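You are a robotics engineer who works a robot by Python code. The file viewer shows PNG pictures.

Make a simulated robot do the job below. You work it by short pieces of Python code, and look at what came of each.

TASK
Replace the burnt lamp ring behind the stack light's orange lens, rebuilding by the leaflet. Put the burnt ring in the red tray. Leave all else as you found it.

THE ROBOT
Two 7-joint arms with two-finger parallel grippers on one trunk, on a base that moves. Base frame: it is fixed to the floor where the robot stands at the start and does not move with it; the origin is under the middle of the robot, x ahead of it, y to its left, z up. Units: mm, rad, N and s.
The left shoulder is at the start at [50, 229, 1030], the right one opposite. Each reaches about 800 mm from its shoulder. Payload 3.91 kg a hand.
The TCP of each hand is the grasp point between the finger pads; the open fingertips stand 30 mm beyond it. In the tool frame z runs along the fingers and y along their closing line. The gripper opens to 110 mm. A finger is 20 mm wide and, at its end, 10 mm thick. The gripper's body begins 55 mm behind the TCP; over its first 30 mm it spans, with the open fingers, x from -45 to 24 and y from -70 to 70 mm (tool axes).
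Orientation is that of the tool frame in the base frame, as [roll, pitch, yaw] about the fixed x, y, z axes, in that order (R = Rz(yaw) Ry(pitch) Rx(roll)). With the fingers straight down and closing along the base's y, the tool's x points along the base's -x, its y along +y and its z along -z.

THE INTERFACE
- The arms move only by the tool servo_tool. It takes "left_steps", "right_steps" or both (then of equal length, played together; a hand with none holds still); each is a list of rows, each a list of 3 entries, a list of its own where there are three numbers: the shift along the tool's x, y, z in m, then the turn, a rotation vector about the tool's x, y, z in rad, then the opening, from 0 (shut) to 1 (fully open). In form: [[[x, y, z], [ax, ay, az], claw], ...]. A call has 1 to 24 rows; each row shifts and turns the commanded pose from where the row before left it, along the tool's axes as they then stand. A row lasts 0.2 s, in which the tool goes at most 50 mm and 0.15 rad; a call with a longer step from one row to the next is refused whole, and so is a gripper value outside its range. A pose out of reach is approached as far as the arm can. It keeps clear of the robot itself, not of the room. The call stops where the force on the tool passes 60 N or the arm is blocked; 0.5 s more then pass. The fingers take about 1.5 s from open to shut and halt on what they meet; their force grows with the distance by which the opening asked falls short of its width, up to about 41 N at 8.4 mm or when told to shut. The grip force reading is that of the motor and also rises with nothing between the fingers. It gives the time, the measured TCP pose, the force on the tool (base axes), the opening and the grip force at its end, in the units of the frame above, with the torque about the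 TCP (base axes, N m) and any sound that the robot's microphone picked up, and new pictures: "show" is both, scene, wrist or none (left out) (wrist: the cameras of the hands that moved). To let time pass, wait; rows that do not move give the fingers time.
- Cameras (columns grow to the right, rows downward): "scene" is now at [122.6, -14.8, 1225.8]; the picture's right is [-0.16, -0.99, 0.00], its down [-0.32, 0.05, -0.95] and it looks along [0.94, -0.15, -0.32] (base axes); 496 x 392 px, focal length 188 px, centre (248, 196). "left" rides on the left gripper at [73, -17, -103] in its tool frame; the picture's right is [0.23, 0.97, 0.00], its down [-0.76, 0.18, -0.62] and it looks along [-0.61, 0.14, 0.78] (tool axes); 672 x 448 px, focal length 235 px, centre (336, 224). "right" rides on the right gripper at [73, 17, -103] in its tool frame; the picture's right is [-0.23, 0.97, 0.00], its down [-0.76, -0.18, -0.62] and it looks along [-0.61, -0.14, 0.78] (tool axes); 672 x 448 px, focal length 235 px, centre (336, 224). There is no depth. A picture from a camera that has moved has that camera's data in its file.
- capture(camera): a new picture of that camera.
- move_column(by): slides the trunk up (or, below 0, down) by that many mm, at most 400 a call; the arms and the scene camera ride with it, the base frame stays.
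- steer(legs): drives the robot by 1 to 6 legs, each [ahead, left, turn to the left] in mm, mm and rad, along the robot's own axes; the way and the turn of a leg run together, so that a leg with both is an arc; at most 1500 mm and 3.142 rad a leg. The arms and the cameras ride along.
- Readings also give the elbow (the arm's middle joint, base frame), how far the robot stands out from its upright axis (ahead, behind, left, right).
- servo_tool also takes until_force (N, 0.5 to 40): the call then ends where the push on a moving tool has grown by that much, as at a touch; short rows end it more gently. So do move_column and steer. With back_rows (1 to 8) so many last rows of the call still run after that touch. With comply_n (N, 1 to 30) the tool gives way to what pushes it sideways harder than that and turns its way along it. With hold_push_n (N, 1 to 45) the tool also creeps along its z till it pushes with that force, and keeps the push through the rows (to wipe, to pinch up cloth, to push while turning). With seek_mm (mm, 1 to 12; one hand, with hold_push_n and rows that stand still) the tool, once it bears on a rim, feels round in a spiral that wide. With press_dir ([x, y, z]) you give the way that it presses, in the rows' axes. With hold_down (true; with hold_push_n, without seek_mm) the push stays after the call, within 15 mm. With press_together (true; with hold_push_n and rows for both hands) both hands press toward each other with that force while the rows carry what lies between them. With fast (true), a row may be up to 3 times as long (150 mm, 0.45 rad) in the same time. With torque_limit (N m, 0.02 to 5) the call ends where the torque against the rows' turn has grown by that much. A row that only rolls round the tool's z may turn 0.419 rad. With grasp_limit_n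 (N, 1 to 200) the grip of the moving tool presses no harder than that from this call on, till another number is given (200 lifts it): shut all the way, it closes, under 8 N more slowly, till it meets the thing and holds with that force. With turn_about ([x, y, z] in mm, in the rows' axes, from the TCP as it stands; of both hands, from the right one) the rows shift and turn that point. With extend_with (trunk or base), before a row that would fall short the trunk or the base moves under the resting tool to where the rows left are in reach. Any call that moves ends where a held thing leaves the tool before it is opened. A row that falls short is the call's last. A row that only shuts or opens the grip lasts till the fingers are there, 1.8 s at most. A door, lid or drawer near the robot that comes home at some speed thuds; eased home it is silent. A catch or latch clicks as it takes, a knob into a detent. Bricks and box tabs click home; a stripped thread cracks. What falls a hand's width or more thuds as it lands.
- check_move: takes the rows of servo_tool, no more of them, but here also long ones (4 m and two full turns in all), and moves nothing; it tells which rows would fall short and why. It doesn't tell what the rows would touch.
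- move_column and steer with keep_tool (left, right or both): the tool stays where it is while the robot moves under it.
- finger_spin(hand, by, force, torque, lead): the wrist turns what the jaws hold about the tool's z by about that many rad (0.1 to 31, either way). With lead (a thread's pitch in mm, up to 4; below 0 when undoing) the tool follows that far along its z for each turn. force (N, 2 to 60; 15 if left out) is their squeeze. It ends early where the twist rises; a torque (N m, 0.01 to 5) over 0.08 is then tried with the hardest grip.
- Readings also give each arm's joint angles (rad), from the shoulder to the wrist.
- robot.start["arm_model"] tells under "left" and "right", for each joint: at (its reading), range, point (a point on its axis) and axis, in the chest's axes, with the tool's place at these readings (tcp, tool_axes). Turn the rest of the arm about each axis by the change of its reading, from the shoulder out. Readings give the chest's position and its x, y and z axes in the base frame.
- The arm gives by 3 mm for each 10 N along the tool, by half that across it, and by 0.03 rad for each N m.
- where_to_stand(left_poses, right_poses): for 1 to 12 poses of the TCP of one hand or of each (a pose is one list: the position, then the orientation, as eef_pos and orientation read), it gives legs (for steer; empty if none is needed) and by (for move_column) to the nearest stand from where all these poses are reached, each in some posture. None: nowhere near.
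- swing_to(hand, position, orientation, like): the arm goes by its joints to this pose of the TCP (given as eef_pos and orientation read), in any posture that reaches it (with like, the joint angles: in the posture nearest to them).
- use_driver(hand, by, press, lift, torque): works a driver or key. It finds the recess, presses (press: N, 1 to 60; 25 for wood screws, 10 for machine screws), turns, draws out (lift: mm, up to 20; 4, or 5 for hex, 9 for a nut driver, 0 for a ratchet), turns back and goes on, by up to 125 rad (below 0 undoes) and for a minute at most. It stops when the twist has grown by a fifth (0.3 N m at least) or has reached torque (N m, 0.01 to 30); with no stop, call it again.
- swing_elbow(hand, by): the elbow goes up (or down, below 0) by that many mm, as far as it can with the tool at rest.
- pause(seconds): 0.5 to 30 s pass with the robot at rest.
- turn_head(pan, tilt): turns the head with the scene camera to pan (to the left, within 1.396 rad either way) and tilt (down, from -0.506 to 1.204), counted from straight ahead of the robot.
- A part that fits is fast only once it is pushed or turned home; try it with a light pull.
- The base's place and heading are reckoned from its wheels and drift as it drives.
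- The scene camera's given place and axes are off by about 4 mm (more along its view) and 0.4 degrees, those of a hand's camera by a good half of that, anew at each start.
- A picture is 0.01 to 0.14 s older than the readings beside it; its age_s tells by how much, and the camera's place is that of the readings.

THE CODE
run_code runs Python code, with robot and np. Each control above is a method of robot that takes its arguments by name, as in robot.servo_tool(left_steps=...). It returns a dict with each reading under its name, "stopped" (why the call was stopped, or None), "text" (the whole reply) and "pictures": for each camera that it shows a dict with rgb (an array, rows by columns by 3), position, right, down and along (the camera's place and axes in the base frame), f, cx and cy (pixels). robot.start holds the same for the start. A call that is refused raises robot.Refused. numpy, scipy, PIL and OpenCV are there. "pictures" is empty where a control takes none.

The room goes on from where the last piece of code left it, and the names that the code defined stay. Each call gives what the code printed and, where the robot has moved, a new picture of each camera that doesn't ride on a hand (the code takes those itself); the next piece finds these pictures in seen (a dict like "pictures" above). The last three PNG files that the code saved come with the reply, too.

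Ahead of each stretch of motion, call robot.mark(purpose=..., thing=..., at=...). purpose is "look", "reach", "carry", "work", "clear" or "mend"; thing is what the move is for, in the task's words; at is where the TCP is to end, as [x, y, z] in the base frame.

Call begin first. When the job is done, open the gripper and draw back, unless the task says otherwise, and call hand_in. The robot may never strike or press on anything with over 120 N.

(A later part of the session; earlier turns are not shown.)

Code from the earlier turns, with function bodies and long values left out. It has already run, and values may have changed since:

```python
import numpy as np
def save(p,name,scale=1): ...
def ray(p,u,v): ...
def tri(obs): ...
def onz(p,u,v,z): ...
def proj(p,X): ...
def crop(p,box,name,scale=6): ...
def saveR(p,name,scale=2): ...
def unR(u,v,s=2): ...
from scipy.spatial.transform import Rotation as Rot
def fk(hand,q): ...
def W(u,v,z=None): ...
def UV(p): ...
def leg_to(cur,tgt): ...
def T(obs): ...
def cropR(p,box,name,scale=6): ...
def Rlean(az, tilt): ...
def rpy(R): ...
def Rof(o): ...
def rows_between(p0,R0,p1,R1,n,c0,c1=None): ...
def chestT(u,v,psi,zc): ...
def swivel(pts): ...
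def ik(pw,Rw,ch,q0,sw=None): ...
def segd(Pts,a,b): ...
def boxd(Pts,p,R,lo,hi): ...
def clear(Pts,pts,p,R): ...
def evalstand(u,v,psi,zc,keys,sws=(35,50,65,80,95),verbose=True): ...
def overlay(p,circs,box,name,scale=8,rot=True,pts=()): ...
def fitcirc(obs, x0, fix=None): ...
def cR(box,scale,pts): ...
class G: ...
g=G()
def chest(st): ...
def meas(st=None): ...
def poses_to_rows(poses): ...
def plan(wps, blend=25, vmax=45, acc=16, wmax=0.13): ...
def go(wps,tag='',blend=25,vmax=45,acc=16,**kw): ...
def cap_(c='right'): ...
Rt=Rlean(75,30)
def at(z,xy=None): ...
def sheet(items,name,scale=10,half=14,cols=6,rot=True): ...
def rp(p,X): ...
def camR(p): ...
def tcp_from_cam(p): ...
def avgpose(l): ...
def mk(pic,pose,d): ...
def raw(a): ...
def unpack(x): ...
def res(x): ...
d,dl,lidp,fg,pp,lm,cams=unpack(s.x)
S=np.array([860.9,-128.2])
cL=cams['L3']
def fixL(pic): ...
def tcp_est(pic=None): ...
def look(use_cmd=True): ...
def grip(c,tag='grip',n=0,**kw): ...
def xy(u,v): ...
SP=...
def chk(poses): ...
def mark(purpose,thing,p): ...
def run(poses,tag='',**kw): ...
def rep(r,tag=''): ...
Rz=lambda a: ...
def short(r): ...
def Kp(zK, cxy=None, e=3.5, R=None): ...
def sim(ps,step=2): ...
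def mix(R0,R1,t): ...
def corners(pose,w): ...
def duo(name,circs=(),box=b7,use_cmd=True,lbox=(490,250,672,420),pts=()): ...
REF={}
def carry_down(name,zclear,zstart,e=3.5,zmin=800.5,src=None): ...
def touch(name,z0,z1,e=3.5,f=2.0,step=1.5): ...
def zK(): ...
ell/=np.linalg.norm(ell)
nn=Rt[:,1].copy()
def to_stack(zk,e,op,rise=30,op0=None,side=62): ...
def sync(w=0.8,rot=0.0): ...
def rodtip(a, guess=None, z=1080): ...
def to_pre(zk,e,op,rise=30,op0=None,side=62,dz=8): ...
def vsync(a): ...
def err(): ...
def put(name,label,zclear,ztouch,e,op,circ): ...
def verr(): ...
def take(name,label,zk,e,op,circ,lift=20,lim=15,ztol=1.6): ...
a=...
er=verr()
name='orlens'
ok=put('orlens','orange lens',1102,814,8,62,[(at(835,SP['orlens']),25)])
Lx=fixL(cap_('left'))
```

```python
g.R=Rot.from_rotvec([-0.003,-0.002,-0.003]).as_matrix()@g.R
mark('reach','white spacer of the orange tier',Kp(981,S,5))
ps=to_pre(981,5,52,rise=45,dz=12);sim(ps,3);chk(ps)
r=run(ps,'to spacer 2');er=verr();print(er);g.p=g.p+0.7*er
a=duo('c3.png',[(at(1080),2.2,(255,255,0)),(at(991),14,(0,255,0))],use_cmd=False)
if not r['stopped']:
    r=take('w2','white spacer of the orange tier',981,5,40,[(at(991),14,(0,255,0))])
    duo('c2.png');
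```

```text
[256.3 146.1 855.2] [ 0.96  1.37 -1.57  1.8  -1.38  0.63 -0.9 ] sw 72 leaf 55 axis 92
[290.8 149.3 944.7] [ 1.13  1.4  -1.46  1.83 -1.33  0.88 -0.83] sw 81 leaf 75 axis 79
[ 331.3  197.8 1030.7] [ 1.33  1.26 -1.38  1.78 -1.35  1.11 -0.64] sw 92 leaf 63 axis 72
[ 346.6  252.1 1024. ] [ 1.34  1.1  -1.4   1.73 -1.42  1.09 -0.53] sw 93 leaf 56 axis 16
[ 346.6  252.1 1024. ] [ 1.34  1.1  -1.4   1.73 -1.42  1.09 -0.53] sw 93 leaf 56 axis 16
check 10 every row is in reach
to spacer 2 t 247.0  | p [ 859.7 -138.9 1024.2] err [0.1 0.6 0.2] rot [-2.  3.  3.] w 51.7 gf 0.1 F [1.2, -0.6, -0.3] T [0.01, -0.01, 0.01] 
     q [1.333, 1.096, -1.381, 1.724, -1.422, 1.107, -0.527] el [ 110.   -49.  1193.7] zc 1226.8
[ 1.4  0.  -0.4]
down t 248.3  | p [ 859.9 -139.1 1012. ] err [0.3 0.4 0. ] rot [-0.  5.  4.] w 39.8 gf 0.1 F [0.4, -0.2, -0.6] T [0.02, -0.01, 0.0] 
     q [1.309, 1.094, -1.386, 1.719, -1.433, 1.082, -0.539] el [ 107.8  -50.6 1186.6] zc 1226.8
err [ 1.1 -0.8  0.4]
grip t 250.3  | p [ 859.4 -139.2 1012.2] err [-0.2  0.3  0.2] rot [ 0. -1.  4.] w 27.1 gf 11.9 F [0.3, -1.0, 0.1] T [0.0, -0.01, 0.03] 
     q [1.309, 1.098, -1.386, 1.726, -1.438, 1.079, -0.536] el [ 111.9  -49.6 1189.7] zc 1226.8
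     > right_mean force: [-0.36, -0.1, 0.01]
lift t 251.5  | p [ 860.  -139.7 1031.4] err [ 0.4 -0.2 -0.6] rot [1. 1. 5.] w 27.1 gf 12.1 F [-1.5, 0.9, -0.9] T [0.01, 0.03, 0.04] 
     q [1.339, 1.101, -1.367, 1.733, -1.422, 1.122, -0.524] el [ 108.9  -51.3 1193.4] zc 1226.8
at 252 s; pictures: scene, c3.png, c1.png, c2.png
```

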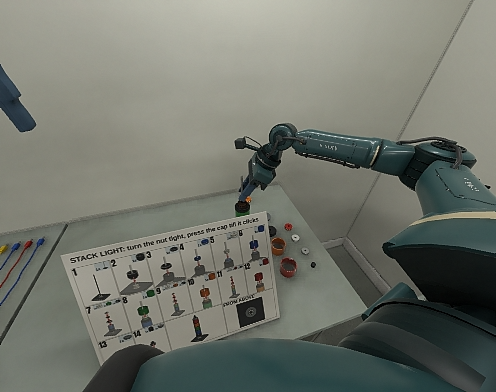

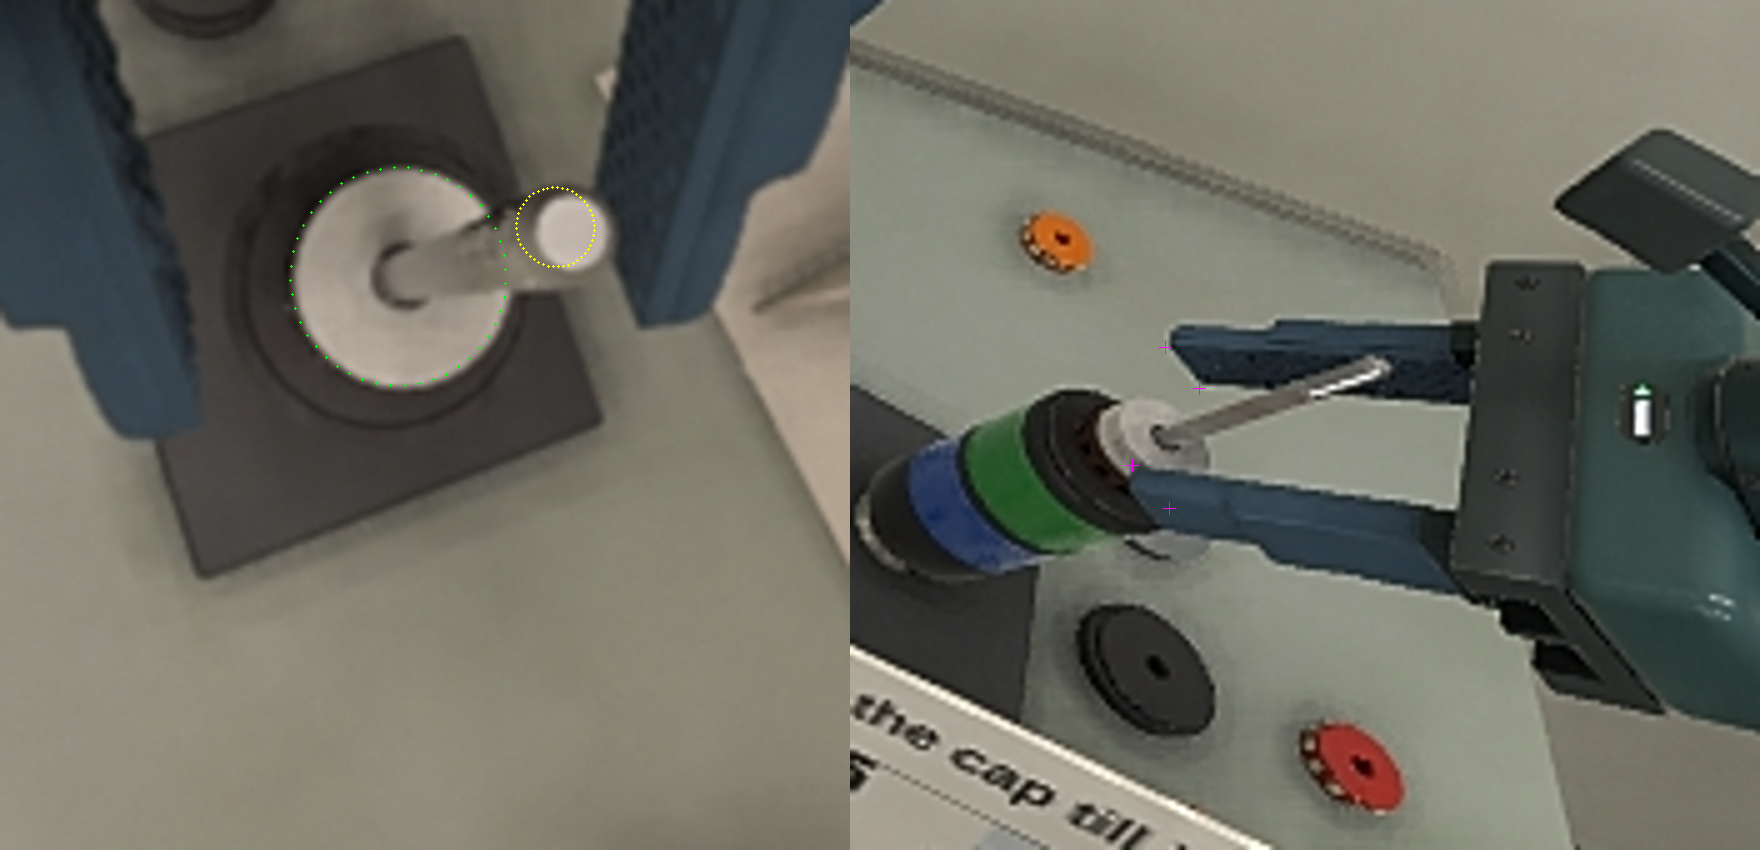

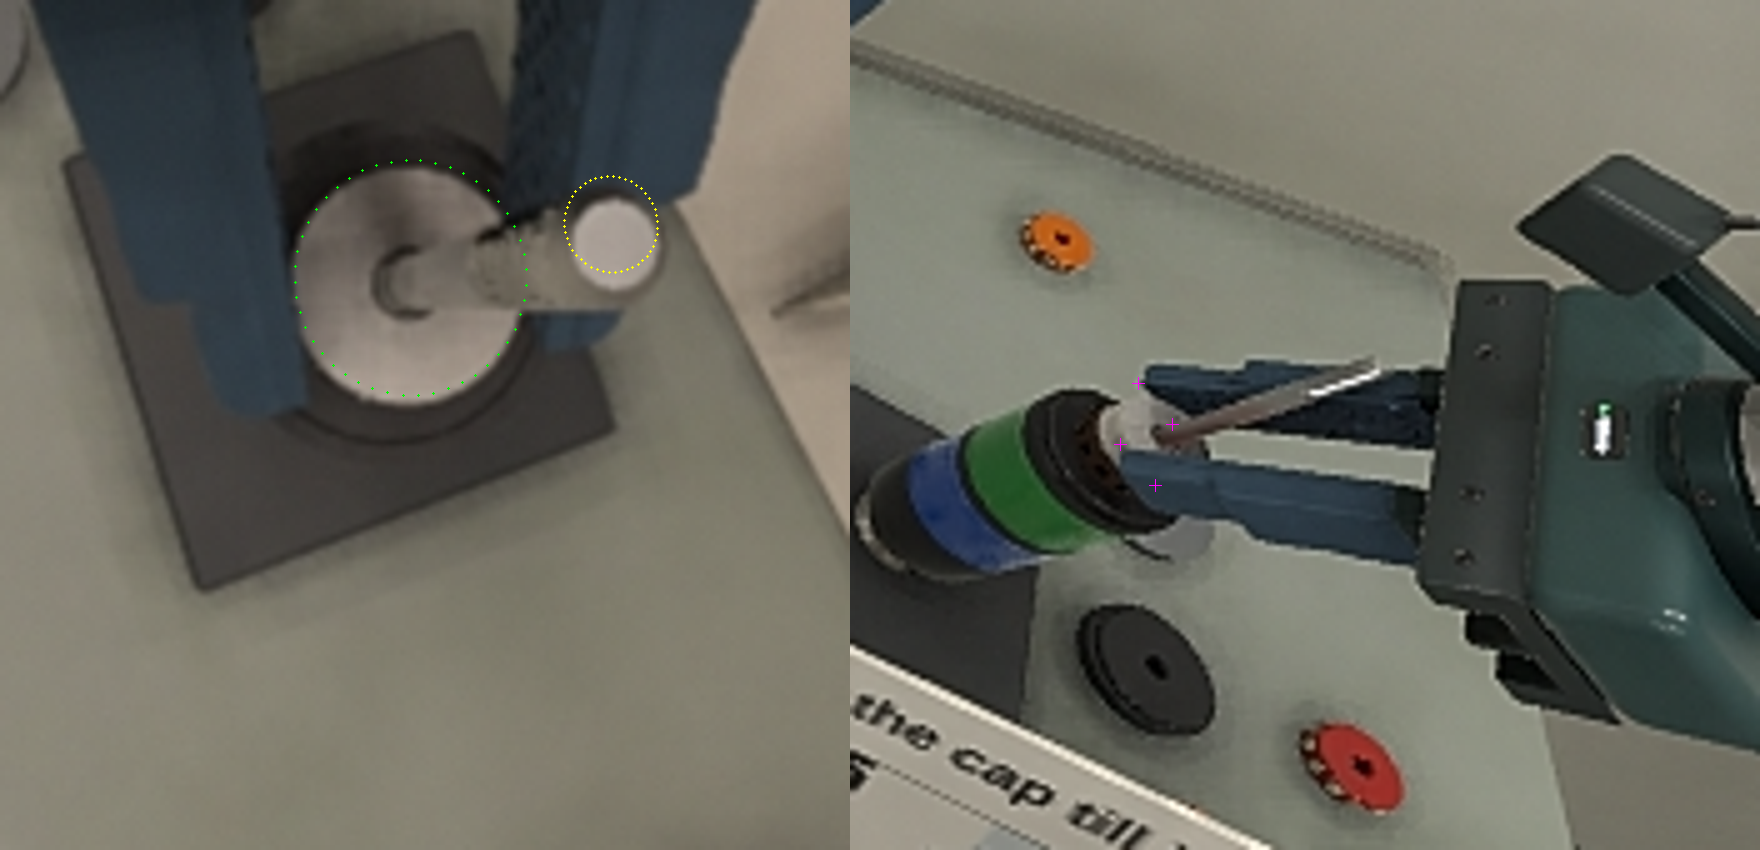

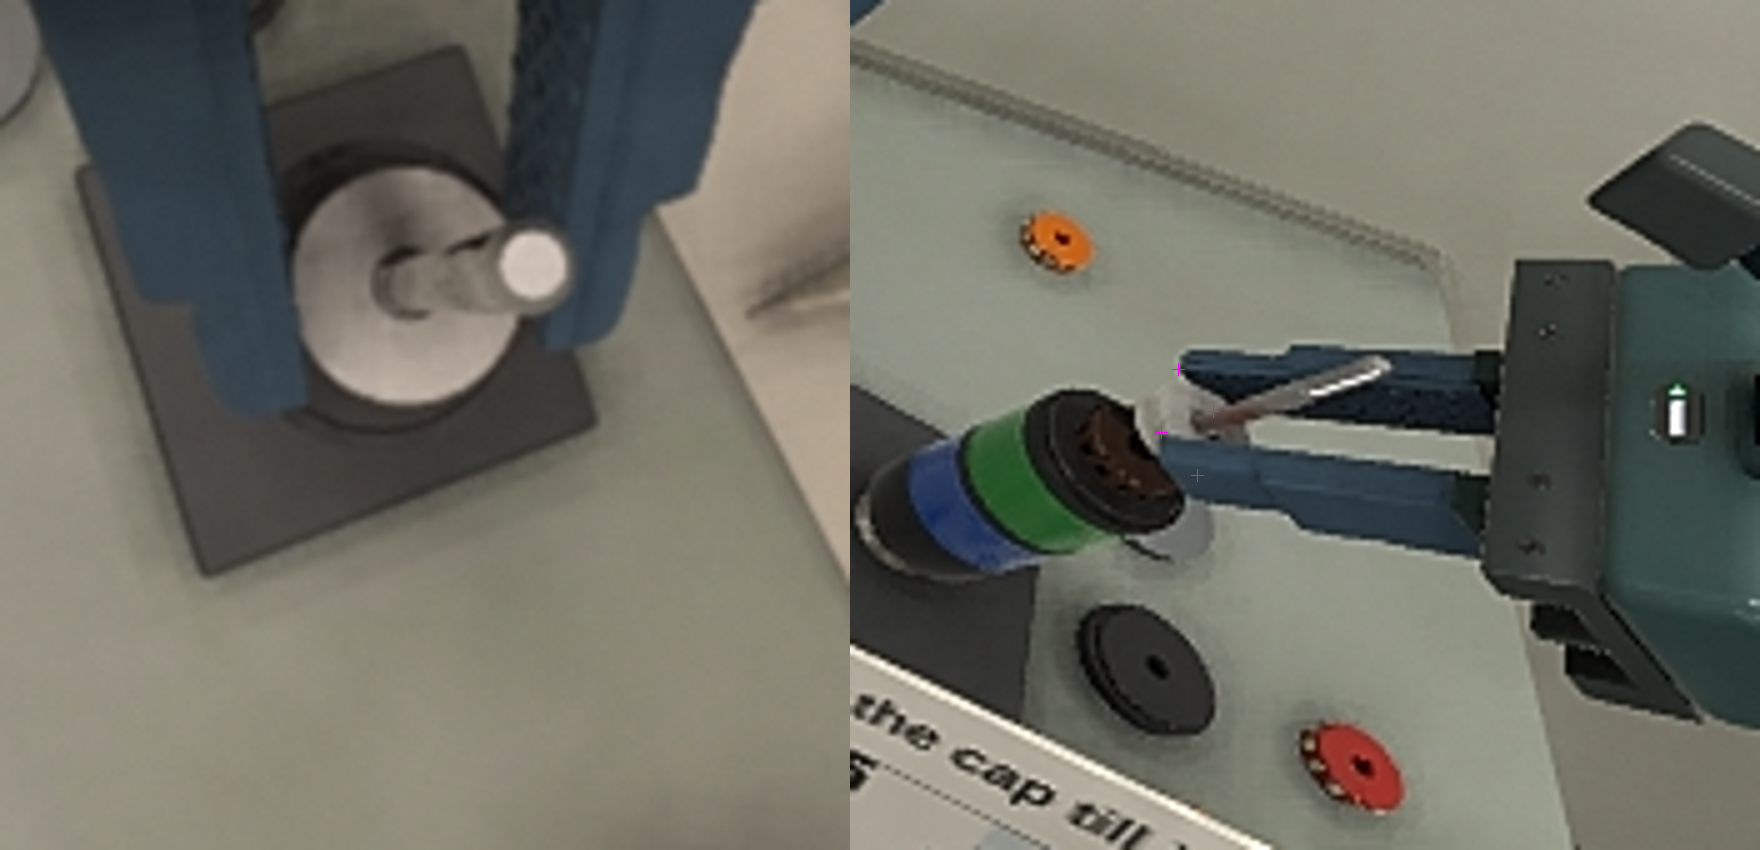

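```python
if put('w2','white spacer of the orange tier',1093,802.5,5,40,[(at(812,SP['w2']),14)]):
    mark('reach','burnt lamp ring',Kp(969,S,5))
    ps=to_pre(969,5,52,rise=30,dz=12);sim(ps,3);chk(ps)
    r=run(ps,'to burnt ring');er=verr();print(er);g.p=g.p+0.7*er
    a=duo('c3.png',[(at(1080),2.2,(255,255,0)),(at(978),15,(0,255,0))],use_cmd=False)
```

```text
check 16 every row is in reach
carry t 255.1  | p [ 938.3 -312.   843.2] err [ 0.4  1.  -1.3] rot [2. 4. 2.] w 26.8 gf 12.1 F [-0.3, 0.1, 1.1] T [-0.03, 0.0, 0.0] 
     q [0.977, 1.023, -1.36, 0.951, -1.066, 1.016, -1.449] el [ 103.7  -41.3 1133. ] zc 1227.6
touch t 257.1 STOP: stopped in row 7 (right hand): the force on the tool changed by as much as was asked; the commanded pose now lies on the row's line, as far along as the tool got | p [ 938.4 -314.   833.8] err [ 0.5 -1.  -0. ] rot [2. 4. 2.] w 26.8 gf 12.5 F [-0.4, 0.0, -0.5] T [0.01, -0.01, -0.04] 
     q [0.96, 1.002, -1.353, 0.913, -1.056, 1.012, -1.478] el [ 106.7  -34.1 1125.7] zc 1227.6
zK 802.8662562080691
open t 257.7  | p [ 938.5 -314.   833.8] err [ 0.6 -1.  -0. ] rot [2. 4. 0.] w 40.0 gf 0.0 F [-0.7, 0.0, 0.3] T [-0.01, 0.0, 0.01] 
     q [0.958, 1.002, -1.353, 0.913, -1.056, 1.012, -1.478] el [ 106.7  -34.1 1125.7] zc 1227.6
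     > right_mean force: [-0.32, -0.34, 0.19]
[399.1  69.  844.2] [ 0.98  1.03 -1.36  0.96 -1.07  1.01 -1.45] sw 82 leaf 182 axis 154
[370.6 120.2 930.3] [ 1.1   1.21 -1.36  1.42 -1.23  1.01 -1.07] sw 86 leaf 131 axis 97
[ 334.2  193.8 1017.8] [ 1.24  1.25 -1.32  1.76 -1.37  1.11 -0.67] sw 92 leaf 64 axis 64
[ 346.6  252.1 1012. ] [ 1.27  1.1  -1.34  1.73 -1.46  1.09 -0.53] sw 94 leaf 55 axis 16
[ 346.6  252.1 1012. ] [ 1.27  1.1  -1.34  1.73 -1.46  1.09 -0.53] sw 94 leaf 55 axis 16
check 10 every row is in reach
to burnt ring t 260.1  | p [ 856.5 -137.4 1010.3] err [-3.1  2.1 -1.7] rot [-6.  0. -1.] w 51.9 gf 0.1 F [0.3, -0.5, -0.2] T [0.04, -0.01, 0.01] 
     q [1.278, 1.096, -1.365, 1.735, -1.461, 1.073, -0.522] el [ 108.2  -52.  1191.6] zc 1230.4
[-2.4 -0.1 -1.9]
at 260 s; pictures: scene, c1.png, c3.png
```

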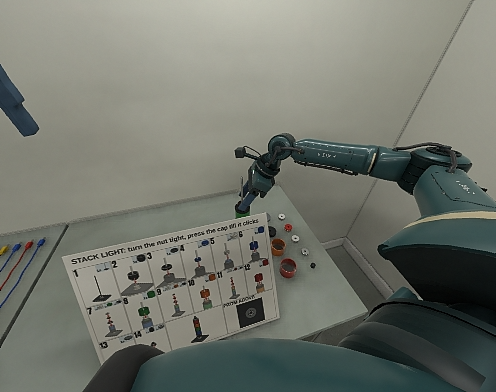

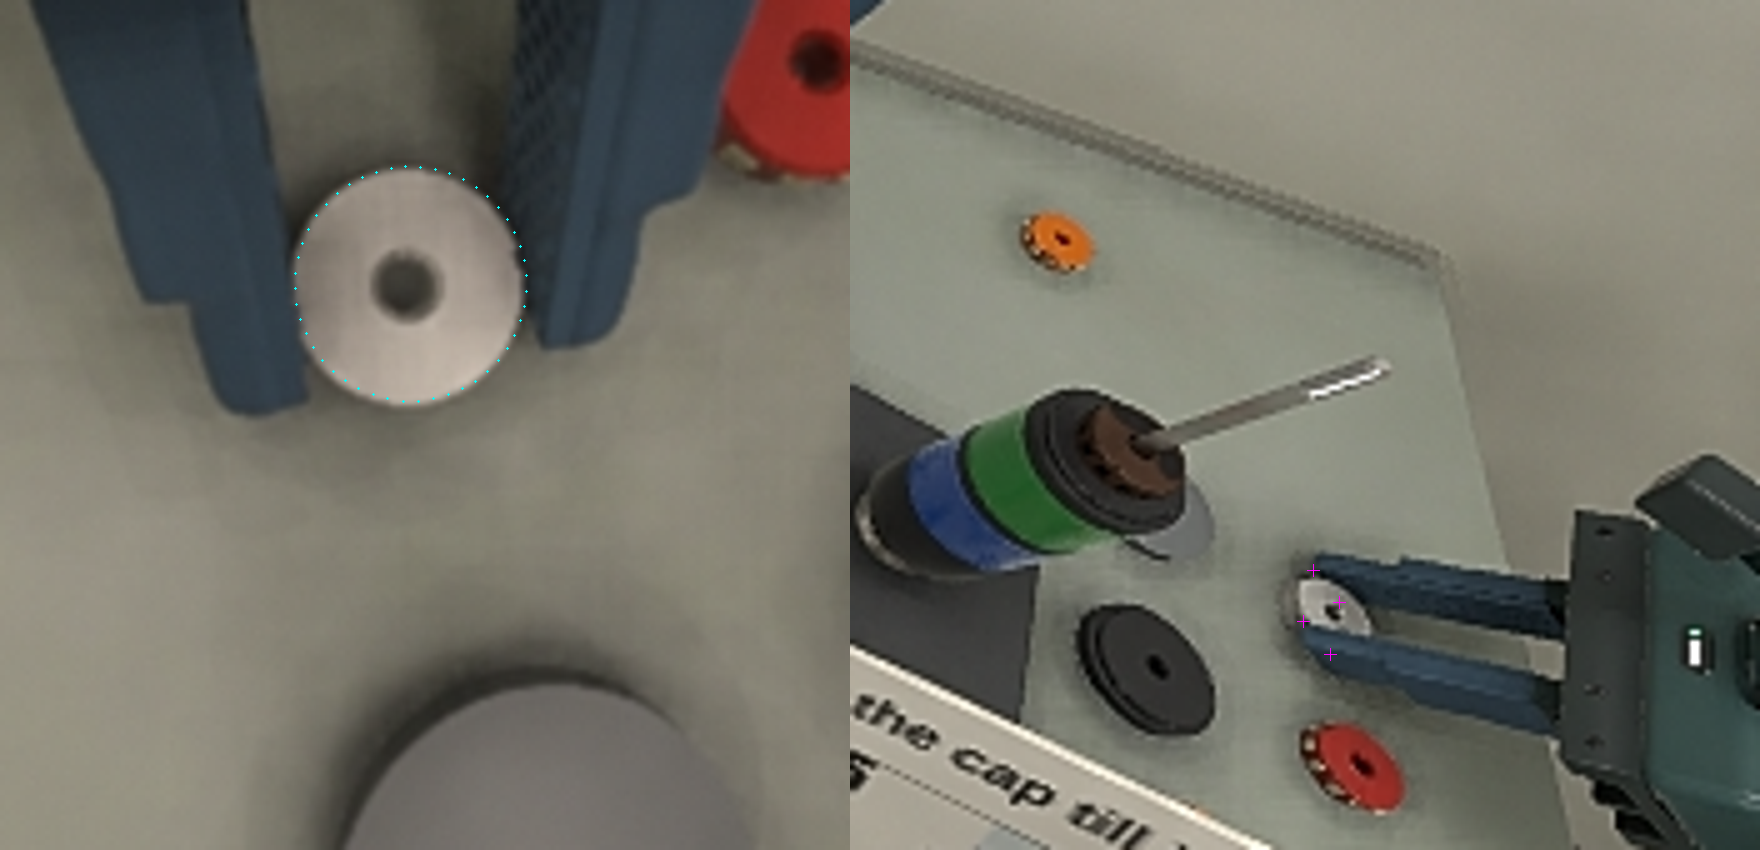

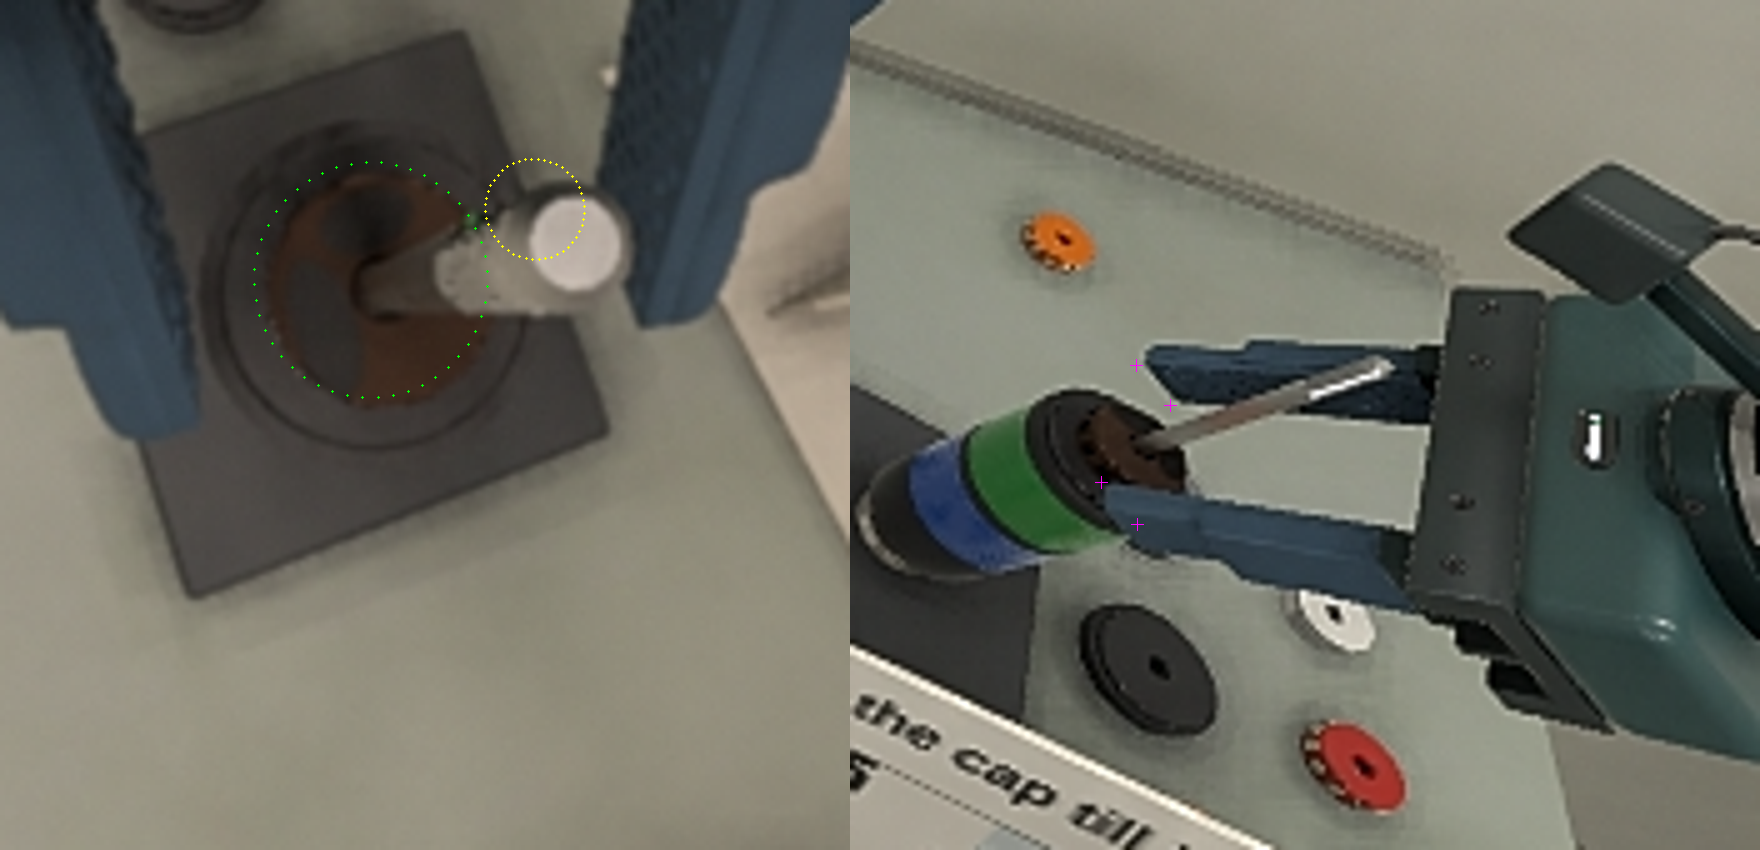

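```python
def rodtip(a,guess=None,z=1081.3):
    c=proj(a,at(z) if guess is None else guess);im=np.asarray(a['rgb']).astype(float).mean(2)
    dist=np.linalg.norm(at(z)-a['position']);rp_=2.0*235/dist;win=3.5*235/dist
    yy,xx=np.mgrid[0:448,0:672]
    u0,v0=int(c[0]),int(c[1]);h=int(rp_*1.6+win+3);sub=im[v0-h:v0+h,u0-h:u0+h];X=xx[v0-h:v0+h,u0-h:u0+h]+.5;Y=yy[v0-h:v0+h,u0-h:u0+h]+.5
    def sc(u,v):
        rr=np.hypot(X-u,Y-v);wi=np.clip(rp_-rr,0,1);wo=np.clip(1-abs(rr-rp_*1.25)/(0.25*rp_+.3),0,1)
        return (sub*wi).sum()/wi.sum()-(sub*wo).sum()/wo.sum()
    best=max((sc(c[0]+du,c[1]+dv),c[0]+du,c[1]+dv) for du in np.arange(-win,win,.7) for dv in np.arange(-win,win,.7))
    best=max((sc(best[1]+du,best[2]+dv),best[1]+du,best[2]+dv) for du in np.arange(-.7,.71,.1) for dv in np.arange(-.7,.71,.1))
    o,dd=ray(a,best[1],best[2]);return (o+dd*(z-o[2])/dd[2])[:2],best
for k in ['lid','redlens','w1','redring','disc','orlens','w2']: print(k,rodtip(REF[k])[0].round(1),round(REF[k]['position'][2]))
print(rodtip(a)[0],verr())
r=take('burnt','burnt lamp ring',969,5,42,[(at(978),15,(0,255,0))])
duo('c2.png');
```

```text
lid [ 861.6 -127.1] 1194
redlens [ 861.2 -127.9] 1170
w1 [ 860.6 -127.2] 1176
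redring [ 860.9 -127.6] 1164
disc [ 860.7 -128.3] 1151
orlens [ 860.5 -127.3] 1128
w2 [ 861.4 -127.3] 1133
[ 859.93028474 -126.19079828] [-0.5 -0.4 -0.6]
down t 261.0  | p [ 859.1 -139.9 1000.1] err [-0.5 -0.4  0.1] rot [-2. -1.  4.] w 41.8 gf 0.1 F [-0.9, 0.3, 0.6] T [-0.04, -0.05, -0.02] 
     q [1.258, 1.087, -1.37, 1.719, -1.466, 1.056, -0.543] el [ 112.2  -48.1 1187.1] zc 1230.4
err [-0.3  0.  -0.2]
grip t 262.6  | p [ 859.  -140.  1000.1] err [-0.6 -0.5  0.1] rot [-2. -1.  4.] w 29.0 gf 11.8 F [-0.6, -0.5, 0.4] T [-0.01, -0.02, -0.04] 
     q [1.258, 1.089, -1.37, 1.719, -1.466, 1.056, -0.541] el [ 112.2  -48.1 1187.1] zc 1230.4
     > right_mean force: [-0.2, 0.07, 0.06]
lift t 263.9  | p [ 858.7 -139.5 1020. ] err [-0.9 -0.   0. ] rot [-2. -3.  3.] w 29.0 gf 12.2 F [0.5, -1.0, -0.6] T [-0.02, 0.0, -0.01] 
     q [1.292, 1.096, -1.349, 1.731, -1.45, 1.101, -0.525] el [ 107.9  -51.3 1189.6] zc 1230.4
at 264 s; pictures: scene, c1.png, c2.png
```

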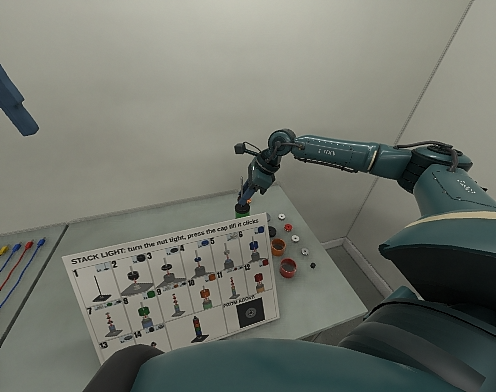

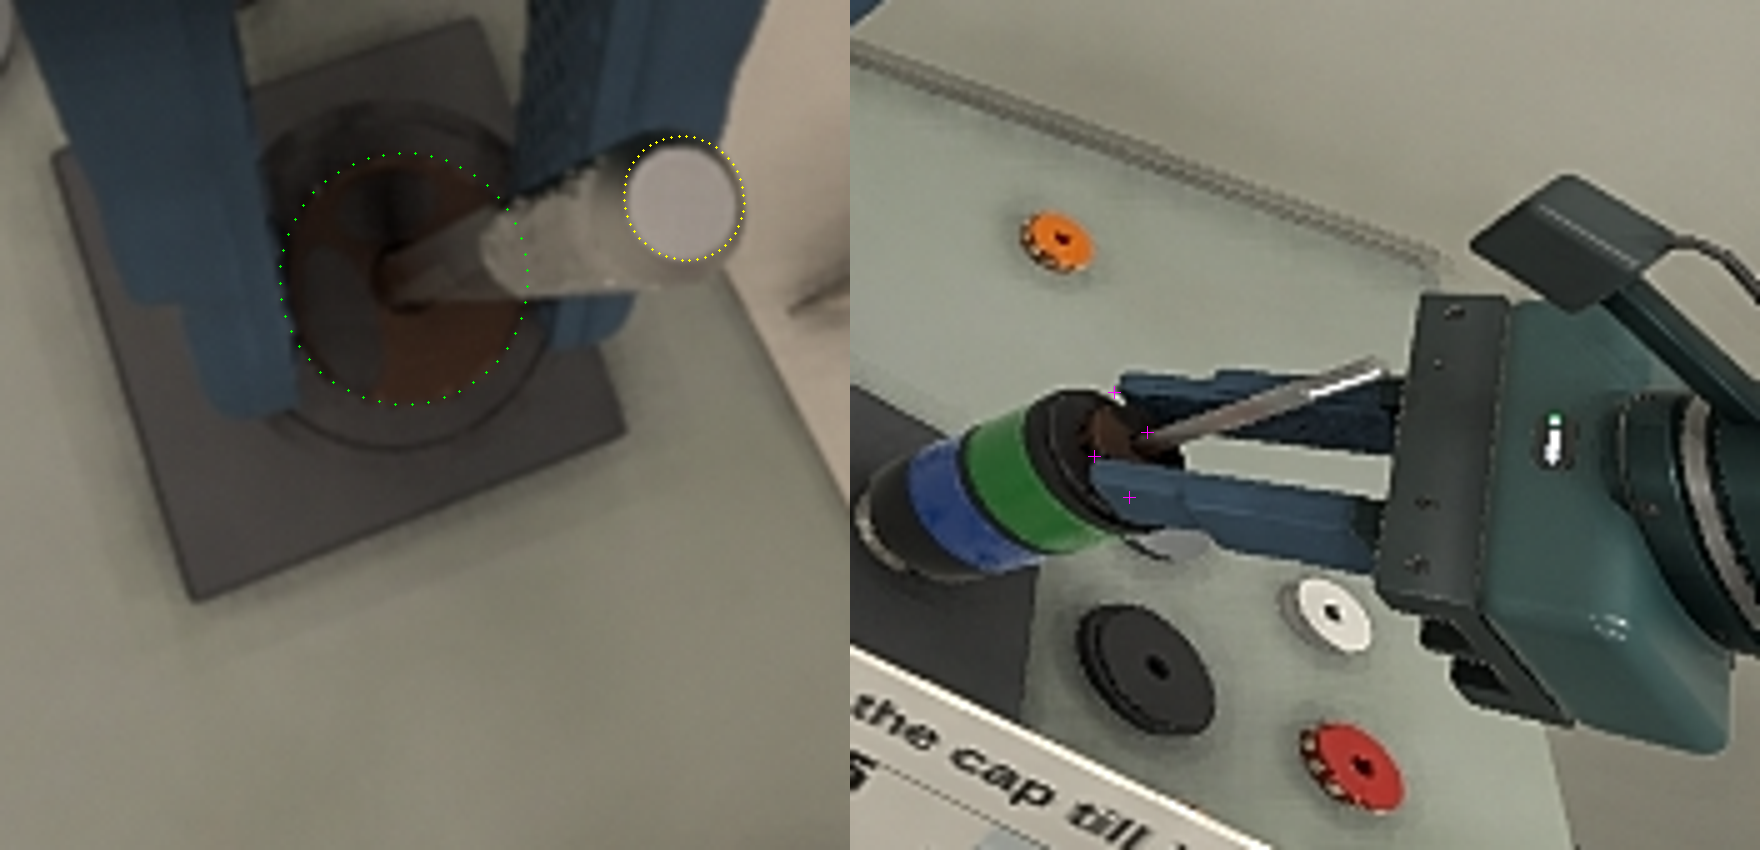

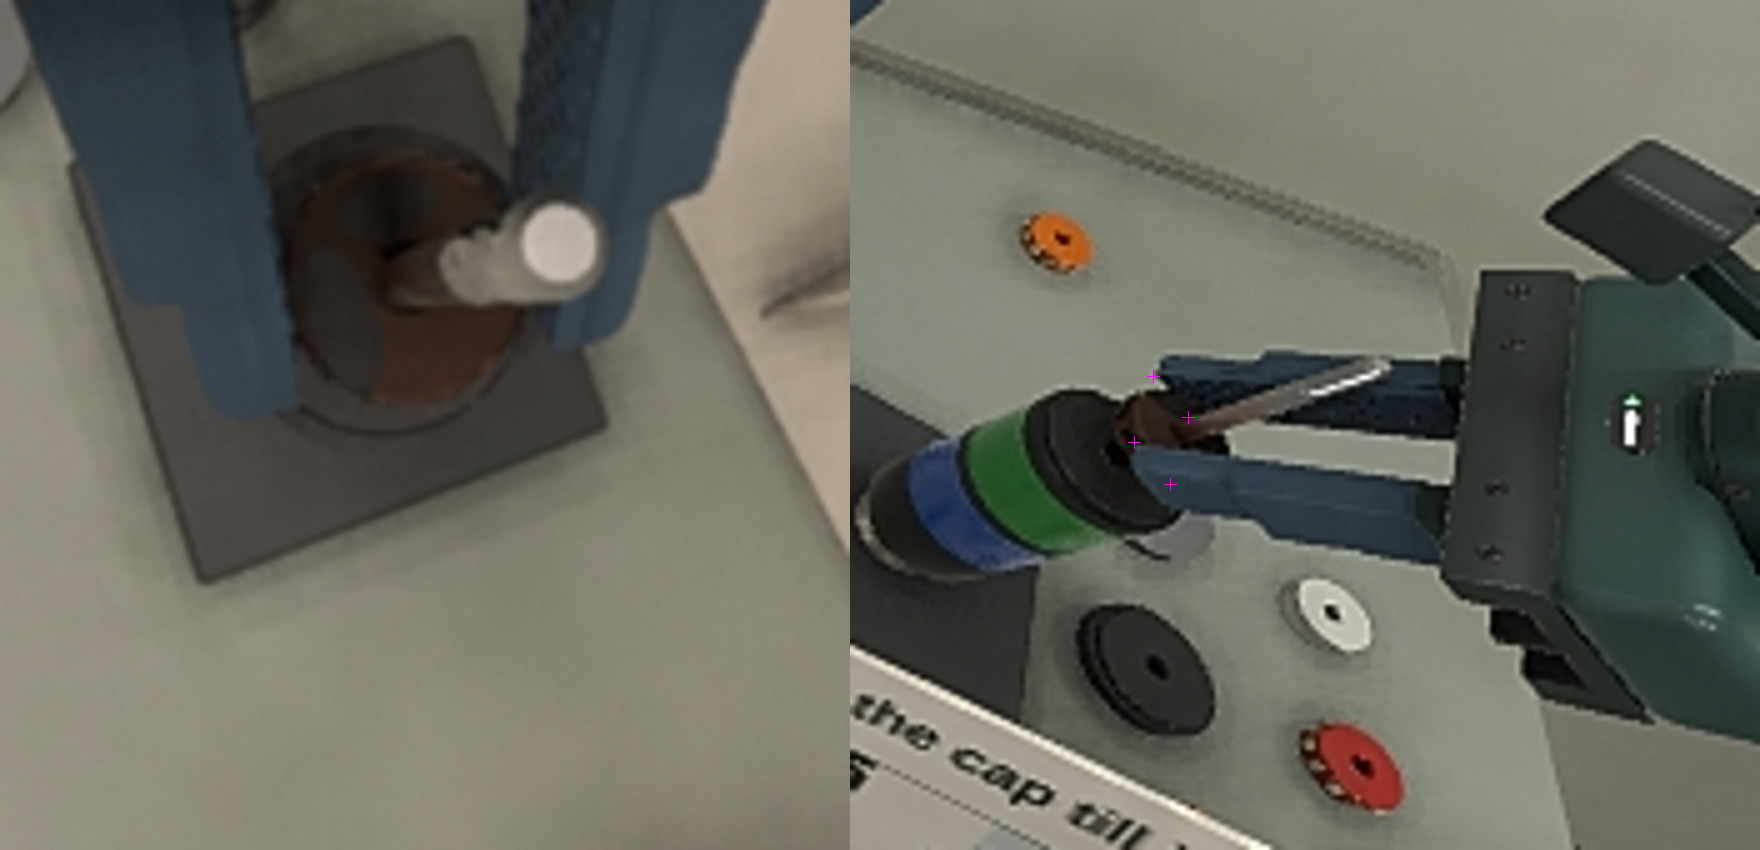

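```python
cR3=cams['R3']
for a_,b_ in [((760,552),(381,594)),((837,610),(467,619)),((717,606),(330,668))]: print('tray',T([(cL,*unR(*a_)),(cR3,*unR(*b_))])[1:])
for b_ in [(381,594),(467,619),(330,668),(423,700)]: print(UV(onz(cR3,*unR(*b_),822)))
print('prop top',T([(cams['R4'],*unR(941,612)),(cams['R5'],*unR(1004,563))])[1:],'foot',UV(onz(cams['R5'],*unR(818,702),803)))
saveR(look(),'right.png')
```

```text
tray (array([412.3, 584.6, 828. ]), array([1.3, 1.3]))
tray (array([381.8, 464.5, 819.1]), array([2., 2.]))
tray (array([316.8, 609.9, 828.6]), array([1.8, 1.8]))
[413.2 587.7 822. ]
[378.8 462.6 822. ]
[320.2 615.2 822. ]
[283.9 489.7 822. ]
prop top (array([ 197.3,  323.8, 1026.7]), array([0.2, 0.2])) foot [237.5 323.1 803. ]
at 264 s; pictures: right.png
```

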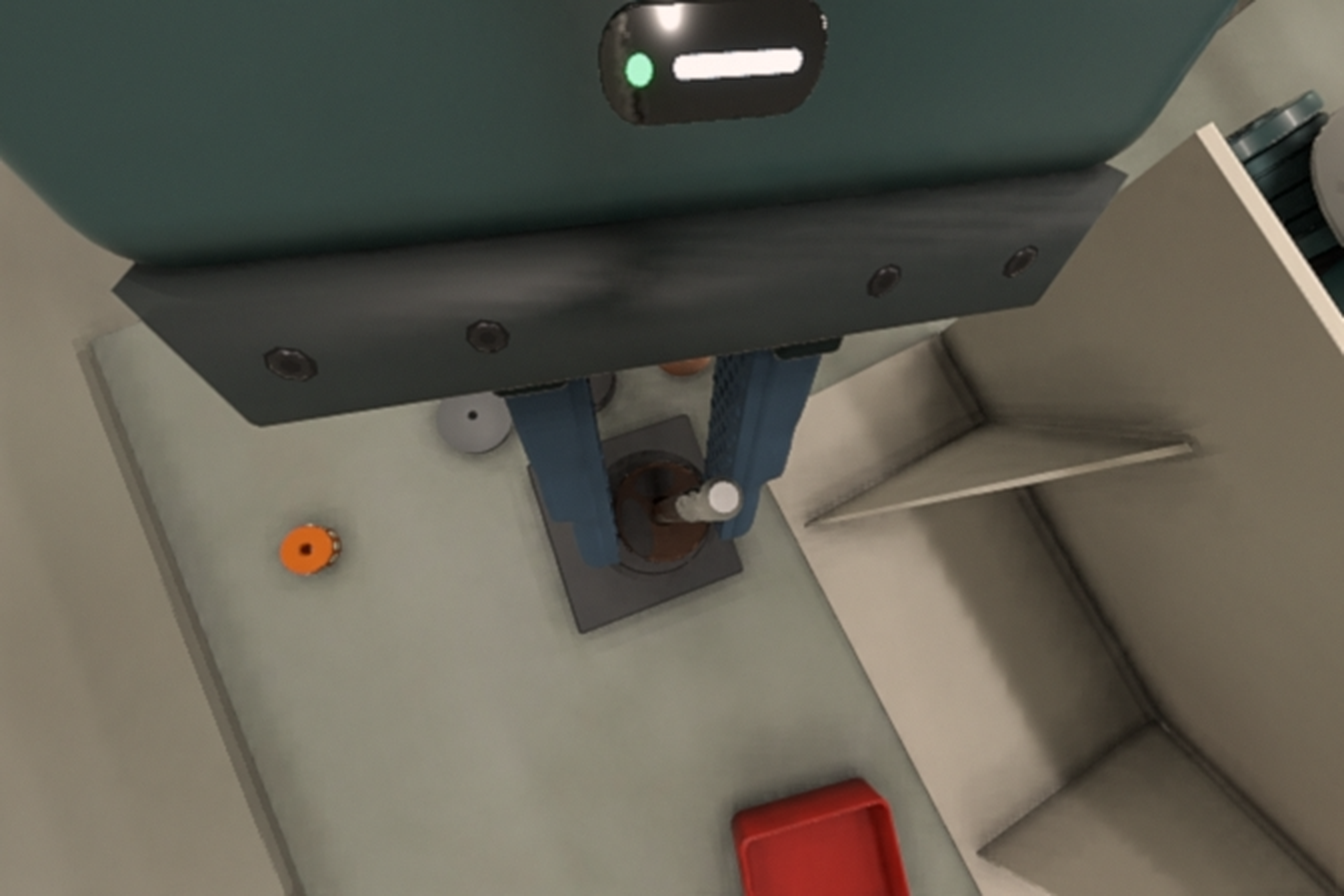

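```python
lp=[]
for v in np.linspace(239,658,43):
    for s_ in np.linspace(0,1,27): lp.append(W(60+s_*153,v,803+s_*266))
for v in (323,572):
    for s_ in np.linspace(0,1,20):
        for t in np.linspace(0,1,4): lp.append(W(197+s_*(41-t*178),v,1030-s_*227))
lp=np.array(lp)
stp=np.array([at(z) for z in np.linspace(810,1082,30)])
ch=chest(g.st);res_=[]
for zc in (1230,1280):
  chz=(np.r_[ch[0][:2],zc],ch[1])
  for az,t in [(75,30),(90,30),(100,30),(75,20),(90,20),(100,20),(90,12),(110,20)]:
    for (u,v) in [(352,525)]:
      R=Rlean(az,t);p=Kp(806,xy(u,v),5,R)
      for sw in (40,55):
        q,e,pts,s_=ik(p,R,chz,np.array([1.4,0.1,-2.3,1.0,-0.6,0.6,-0.9]),sw)
        print(zc,az,t,q.round(2),round(e,1),round(s_),'leaf',round(clear(lp,pts,p,R)),'rod',round(clear(stp,pts,p,R)-3),'el',UV(pts[3]))
```

```text
1230 75 30 [ 1.56  0.03 -2.52  1.08 -0.51  0.29 -0.71] 0.0 40 leaf 11 rod 61 el [ 200.1  245.3 1210.4]
1230 75 30 [ 1.47  0.12 -2.29  1.08 -1.02  0.39 -0.41] 0.0 55 leaf 6 rod 51 el [ 202.8  218.4 1186. ]
1230 90 30 [ 1.51  0.02 -2.51  0.92 -0.23  0.5  -1.23] 0.0 40 leaf 17 rod 51 el [ 198.   248.8 1196. ]
1230 90 30 [ 1.44  0.1  -2.27  0.92 -0.65  0.55 -1.02] 0.0 55 leaf 10 rod 42 el [ 199.8  226.2 1175.3]
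1230 100 30 [ 1.47 -0.01 -2.51  0.78 -0.17  0.68 -1.44] 0.0 40 leaf 15 rod 49 el [ 193.8  257.  1181.9]
1230 100 30 [ 1.4   0.06 -2.26  0.78 -0.53  0.71 -1.3 ] 0.0 55 leaf 8 rod 41 el [ 195.2  238.5 1164.8]
1230 75 20 [ 1.55 -0.06 -2.51  0.94 -0.7   0.52 -0.5 ] 0.0 40 leaf 15 rod 83 el [ 192.2  271.6 1206.4]
1230 75 20 [ 1.47  0.02 -2.27  0.94 -1.05  0.61 -0.35] 0.0 55 leaf 10 rod 71 el [ 196.5  248.9 1185. ]
1230 90 20 [ 1.51 -0.07 -2.51  0.82 -0.51  0.64 -0.94] 0.0 40 leaf 18 rod 77 el [ 190.   274.8 1195. ]
1230 90 20 [ 1.44  0.   -2.27  0.82 -0.85  0.71 -0.8 ] 0.0 55 leaf 12 rod 67 el [ 193.3  255.3 1176.4]
1230 100 20 [ 1.47 -0.09 -2.51  0.72 -0.44  0.75 -1.18] 0.0 40 leaf 16 rod 77 el [ 186.4  280.6 1184.2]
1230 100 20 [ 1.41 -0.03 -2.26  0.72 -0.76  0.81 -1.07] 0.0 55 leaf 9 rod 68 el [ 189.1  264.  1168.4]
1230 90 12 [ 1.48 -0.16 -2.51  0.69 -0.64  0.8  -0.81] 0.0 40 leaf 12 rod 101 el [ 178.9  299.2 1185.3]
1230 90 12 [ 1.42 -0.09 -2.27  0.69 -0.94  0.87 -0.73] 0.0 55 leaf 7 rod 91 el [ 182.6  283.7 1170.1]
1230 110 20 [ 1.42 -0.13 -2.51  0.58 -0.39  0.89 -1.4 ] 0.0 40 leaf 9 rod 79 el [ 179.8  290.2 1169.5]
1230 110 20 [ 1.37 -0.08 -2.26  0.58 -0.69  0.93 -1.32] 0.0 55 leaf 3 rod 73 el [ 181.9  277.6 1157.4]
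1280 75 30 [ 1.41 -0.02 -2.54  0.9  -0.36  0.3  -0.9 ] 0.0 40 leaf 8 rod 69 el [ 190.2  258.  1214.6]
1280 75 30 [ 1.34  0.06 -2.3   0.9  -0.87  0.37 -0.61] 0.0 55 leaf 4 rod 61 el [ 191.   235.1 1195.4]
1280 90 30 [ 1.35 -0.04 -2.53  0.71 -0.16  0.54 -1.34] 0.0 40 leaf 11 rod 60 el [ 183.8  263.8 1196.8]
1280 90 30 [ 1.29  0.02 -2.29  0.71 -0.54  0.58 -1.18] 0.0 55 leaf 6 rod 54 el [ 184.1  246.5 1182.1]
1280 100 30 [ 1.28 -0.09 -2.53  0.49 -0.12  0.76 -1.53] 0.0 40 leaf 4 rod 62 el [ 172.5  276.1 1175.9]
1280 100 30 [ 1.24 -0.04 -2.28  0.49 -0.44  0.77 -1.44] 0.0 55 leaf -1 rod 58 el [ 172.7  265.2 1166.5]
1280 75 20 [ 1.39 -0.11 -2.54  0.75 -0.62  0.52 -0.62] 0.0 40 leaf 11 rod 92 el [ 179.5  284.8 1208.9]
1280 75 20 [ 1.33 -0.04 -2.3   0.75 -0.97  0.59 -0.49] 0.0 55 leaf 7 rod 84 el [ 181.7  266.7 1193. ]
1280 90 20 [ 1.34 -0.14 -2.54  0.59 -0.44  0.68 -1.05] 0.0 40 leaf 10 rod 88 el [ 172.9  290.2 1193.5]
1280 90 20 [ 1.29 -0.08 -2.29  0.59 -0.77  0.72 -0.95] 0.0 55 leaf 6 rod 82 el [ 174.4  276.7 1181.6]
1280 100 20 [ 1.27 -0.18 -2.55  0.41 -0.37  0.82 -1.3 ] 0.0 40 leaf 2 rod 91 el [ 162.1  300.  1175.5]
1280 100 20 [ 1.24 -0.14 -2.3   0.41 -0.67  0.85 -1.23] 0.0 55 leaf -1 rod 87 el [ 162.9  291.6 1168.1]
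1280 90 12 [ 1.27 -0.24 -2.56  0.37 -0.56  0.86 -0.95] 0.0 40 leaf -2 rod 117 el [ 152.2  318.2 1174.8]
1280 90 12 [ 1.24 -0.21 -2.31  0.37 -0.85  0.89 -0.9 ] 0.0 55 leaf -5 rod 113 el [ 153.3  311.2 1168.5]
1280 110 20 [ 1.17 -0.24 -2.57  0.15 -0.32  1.01 -1.53] 3.6 41 leaf -16 rod 100 el [ 141.   315.7 1148.4]
1280 110 20 [ 1.16 -0.24 -2.38  0.13 -0.52  1.02 -1.52] 3.5 55 leaf -18 rod 101 el [ 139.5  316.5 1146.7]
at 264 s; pictures: none, as the robot has not moved
```

```python
def toch(X): return (ch[1].T@(np.array(X)-np.r_[ch[0][:2],0])).round(0)
for nm,a4,a5 in [('plate bolt',(1094,442),(1149,398)),('link top',(1062,394),(1107,351)),('far wheel',(1003,507),(1040,482)),('near link',(1148,632),(1200,613)),('rear thing',(1245,332),(1280,313))]:
    X,r_=tri([(cams['R4'],*unR(*a4)),(cams['R5'],*unR(*a5))]);print(nm,toch(X),UV(X),r_)
for z in (50,150,250):
    print(z,[list(toch(onz(cams['R4'],*unR(*a_),z))[:2]) for a_ in [(918,545),(970,595),(1075,700),(1140,765),(1250,740)]])
for (u0,v0,psi) in [(-202,385,25),(-202,385,35),(-202,520,13),(-202,600,13),(-205,480,22),(-210,480,30)]:
  for zc in (1230,1280):
    chz=chestT(u0,v0,psi,zc);best=[]
    for az,t in [(60,30),(75,30),(90,30),(105,30)]:
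      R=Rlean(az,t);p=Kp(806,xy(352,532),5,R)
      for sw in (42,55):
        q,e,pts,s_=ik(p,R,chz,np.array([1.4,0.1,-2.3,1.0,-0.6,0.6,-0.9]),sw)
        if e<1:best.append((round(min(clear(lp,pts,p,R),clear(stp,pts,p,R)-3)),az,round(s_),round(clear(lp,pts,p,R)),round(clear(stp,pts,p,R)-3),list(q.round(2))))
    print(u0,v0,psi,zc,[b[:5] for b in sorted(best,reverse=True)[:4]])
```

```text
plate bolt [  30. -121.  927.] [-145.5  273.6  927.3] [1.1 1.1]
link top [ -45. -169.  910.] [-207.4  209.1  910. ] [1.5 1.5]
far wheel [  25. -131.  779.] [-147.2  262.   779.1] [3.3 3.3]
near link [ 26.  58. 741.] [-188.8  446.5  741.4] [0.3 0.3]
rear thing [-1126.    57.   575.] [-1311.7   186.1   575. ] [7.4 7.4]
50 [[np.float64(-407.0), np.float64(-174.0)], [np.float64(-378.0), np.float64(-1.0)], [np.float64(-320.0), np.float64(290.0)], [np.float64(-291.0), np.float64(437.0)], [np.float64(-534.0), np.float64(588.0)]]
150 [[np.float64(-330.0), np.float64(-175.0)], [np.float64(-303.0), np.float64(-15.0)], [np.float64(-250.0), np.float64(253.0)], [np.float64(-223.0), np.float64(388.0)], [np.float64(-446.0), np.float64(527.0)]]
250 [[np.float64(-252.0), np.float64(-175.0)], [np.float64(-228.0), np.float64(-30.0)], [np.float64(-180.0), np.float64(215.0)], [np.float64(-156.0), np.float64(338.0)], [np.float64(-359.0), np.float64(465.0)]]
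-202 385 25 1230 [(40, 90, 42, 46, 40), (36, 105, 42, 52, 36), (34, 75, 42, 34, 51), (30, 75, 55, 30, 35)]
-202 385 25 1280 [(45, 105, 42, 48, 45), (44, 90, 42, 44, 48), (36, 90, 55, 39, 36), (35, 105, 55, 42, 35)]
-202 385 35 1230 [(45, 75, 42, 47, 45), (36, 90, 42, 63, 36), (32, 105, 42, 74, 32), (30, 60, 55, 30, 39)]
-202 385 35 1280 [(47, 75, 42, 47, 52), (43, 90, 42, 62, 43), (41, 105, 42, 73, 41), (35, 75, 55, 44, 35)]
-202 520 13 1230 [(34, 105, 42, 34, 61), (29, 90, 42, 29, 63), (23, 105, 55, 23, 51), (19, 90, 55, 19, 53)]
-202 520 13 1280 [(33, 105, 42, 33, 70), (29, 90, 42, 29, 70), (24, 105, 55, 24, 62), (20, 90, 55, 20, 61)]
-202 600 13 1230 [(33, 105, 42, 33, 73), (25, 90, 42, 25, 74), (20, 105, 55, 20, 64), (14, 75, 42, 14, 83)]
-202 600 13 1280 [(34, 105, 42, 34, 80), (27, 90, 42, 27, 79), (23, 105, 55, 23, 73), (16, 90, 55, 16, 72)]
-205 480 22 1230 [(49, 105, 42, 52, 49), (44, 90, 42, 44, 51), (35, 105, 55, 42, 35), (35, 90, 55, 35, 38)]
-205 480 22 1280 [(52, 105, 42, 52, 57), (44, 90, 42, 44, 58), (43, 105, 55, 43, 45), (36, 90, 55, 36, 46)]
-210 480 30 1230 [(48, 90, 42, 53, 48), (46, 105, 42, 64, 46), (38, 75, 44, 38, 55), (32, 90, 55, 44, 32)]
-210 480 30 1280 [(54, 105, 42, 65, 54), (54, 90, 42, 54, 55), (40, 90, 55, 46, 40), (40, 75, 42, 40, 63)]
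at 264 s; pictures: none, as the robot has not moved
```

```python
mark('carry','burnt lamp ring',Kp(806,xy(352,532),5,Rlean(90,30)))
r=go([(Kp(1092,S,5),Rt,0,24),(Kp(1125,S,5),Rt,0)],'lift',blend=0)
a=duo('c1.png')
if not r['stopped'] and g.st['right_width']>25:
    r=robot.steer(legs=[[0,0,0.35]]);g.st=r;short(r);print(r['robot x, y, heading'],r['chest position'])
    g.p,g.R=avgpose([meas(),tcp_from_cam(cap_())]);print(UV(g.p))
    a=look();saveR(a,'right.png')
```

```text
lift t 265.8  | p [ 861.7 -139.5 1158.2] err [ 2.1 -0.   2.2] rot [-2.  6.  2.] w 27.3 gf 12.4 F [0.1, -0.5, -0.5] T [0.02, -0.01, 0.02] 
     q [1.524, 1.054, -1.211, 1.681, -1.332, 1.417, -0.436] el [ 123.   -44.1 1229.7] zc 1230.4
time: 267.4
right_eef_pos: [844.5, 61.4, 1158.7]
right_orientation: [-3.139, -0.523, 1.808]
right_ft_force: [0.4, 0.3, 0.4]
right_ft_torque: [0.02, 0.0, 0.0]
right_width: 27.3
right_finger_force: 12.0
right_joint angles: [1.524, 1.054, -1.213, 1.682, -1.332, 1.417, -0.436]
right_elbow: [787.5, -304.5, 1230.1]
stops so far: 1
[295.4, -87.2, 0.733] [298.4, -88.1, 1230.4]
[ 360.2  453.8 1158.6]
at 267 s; pictures: scene, c1.png, right.png
```

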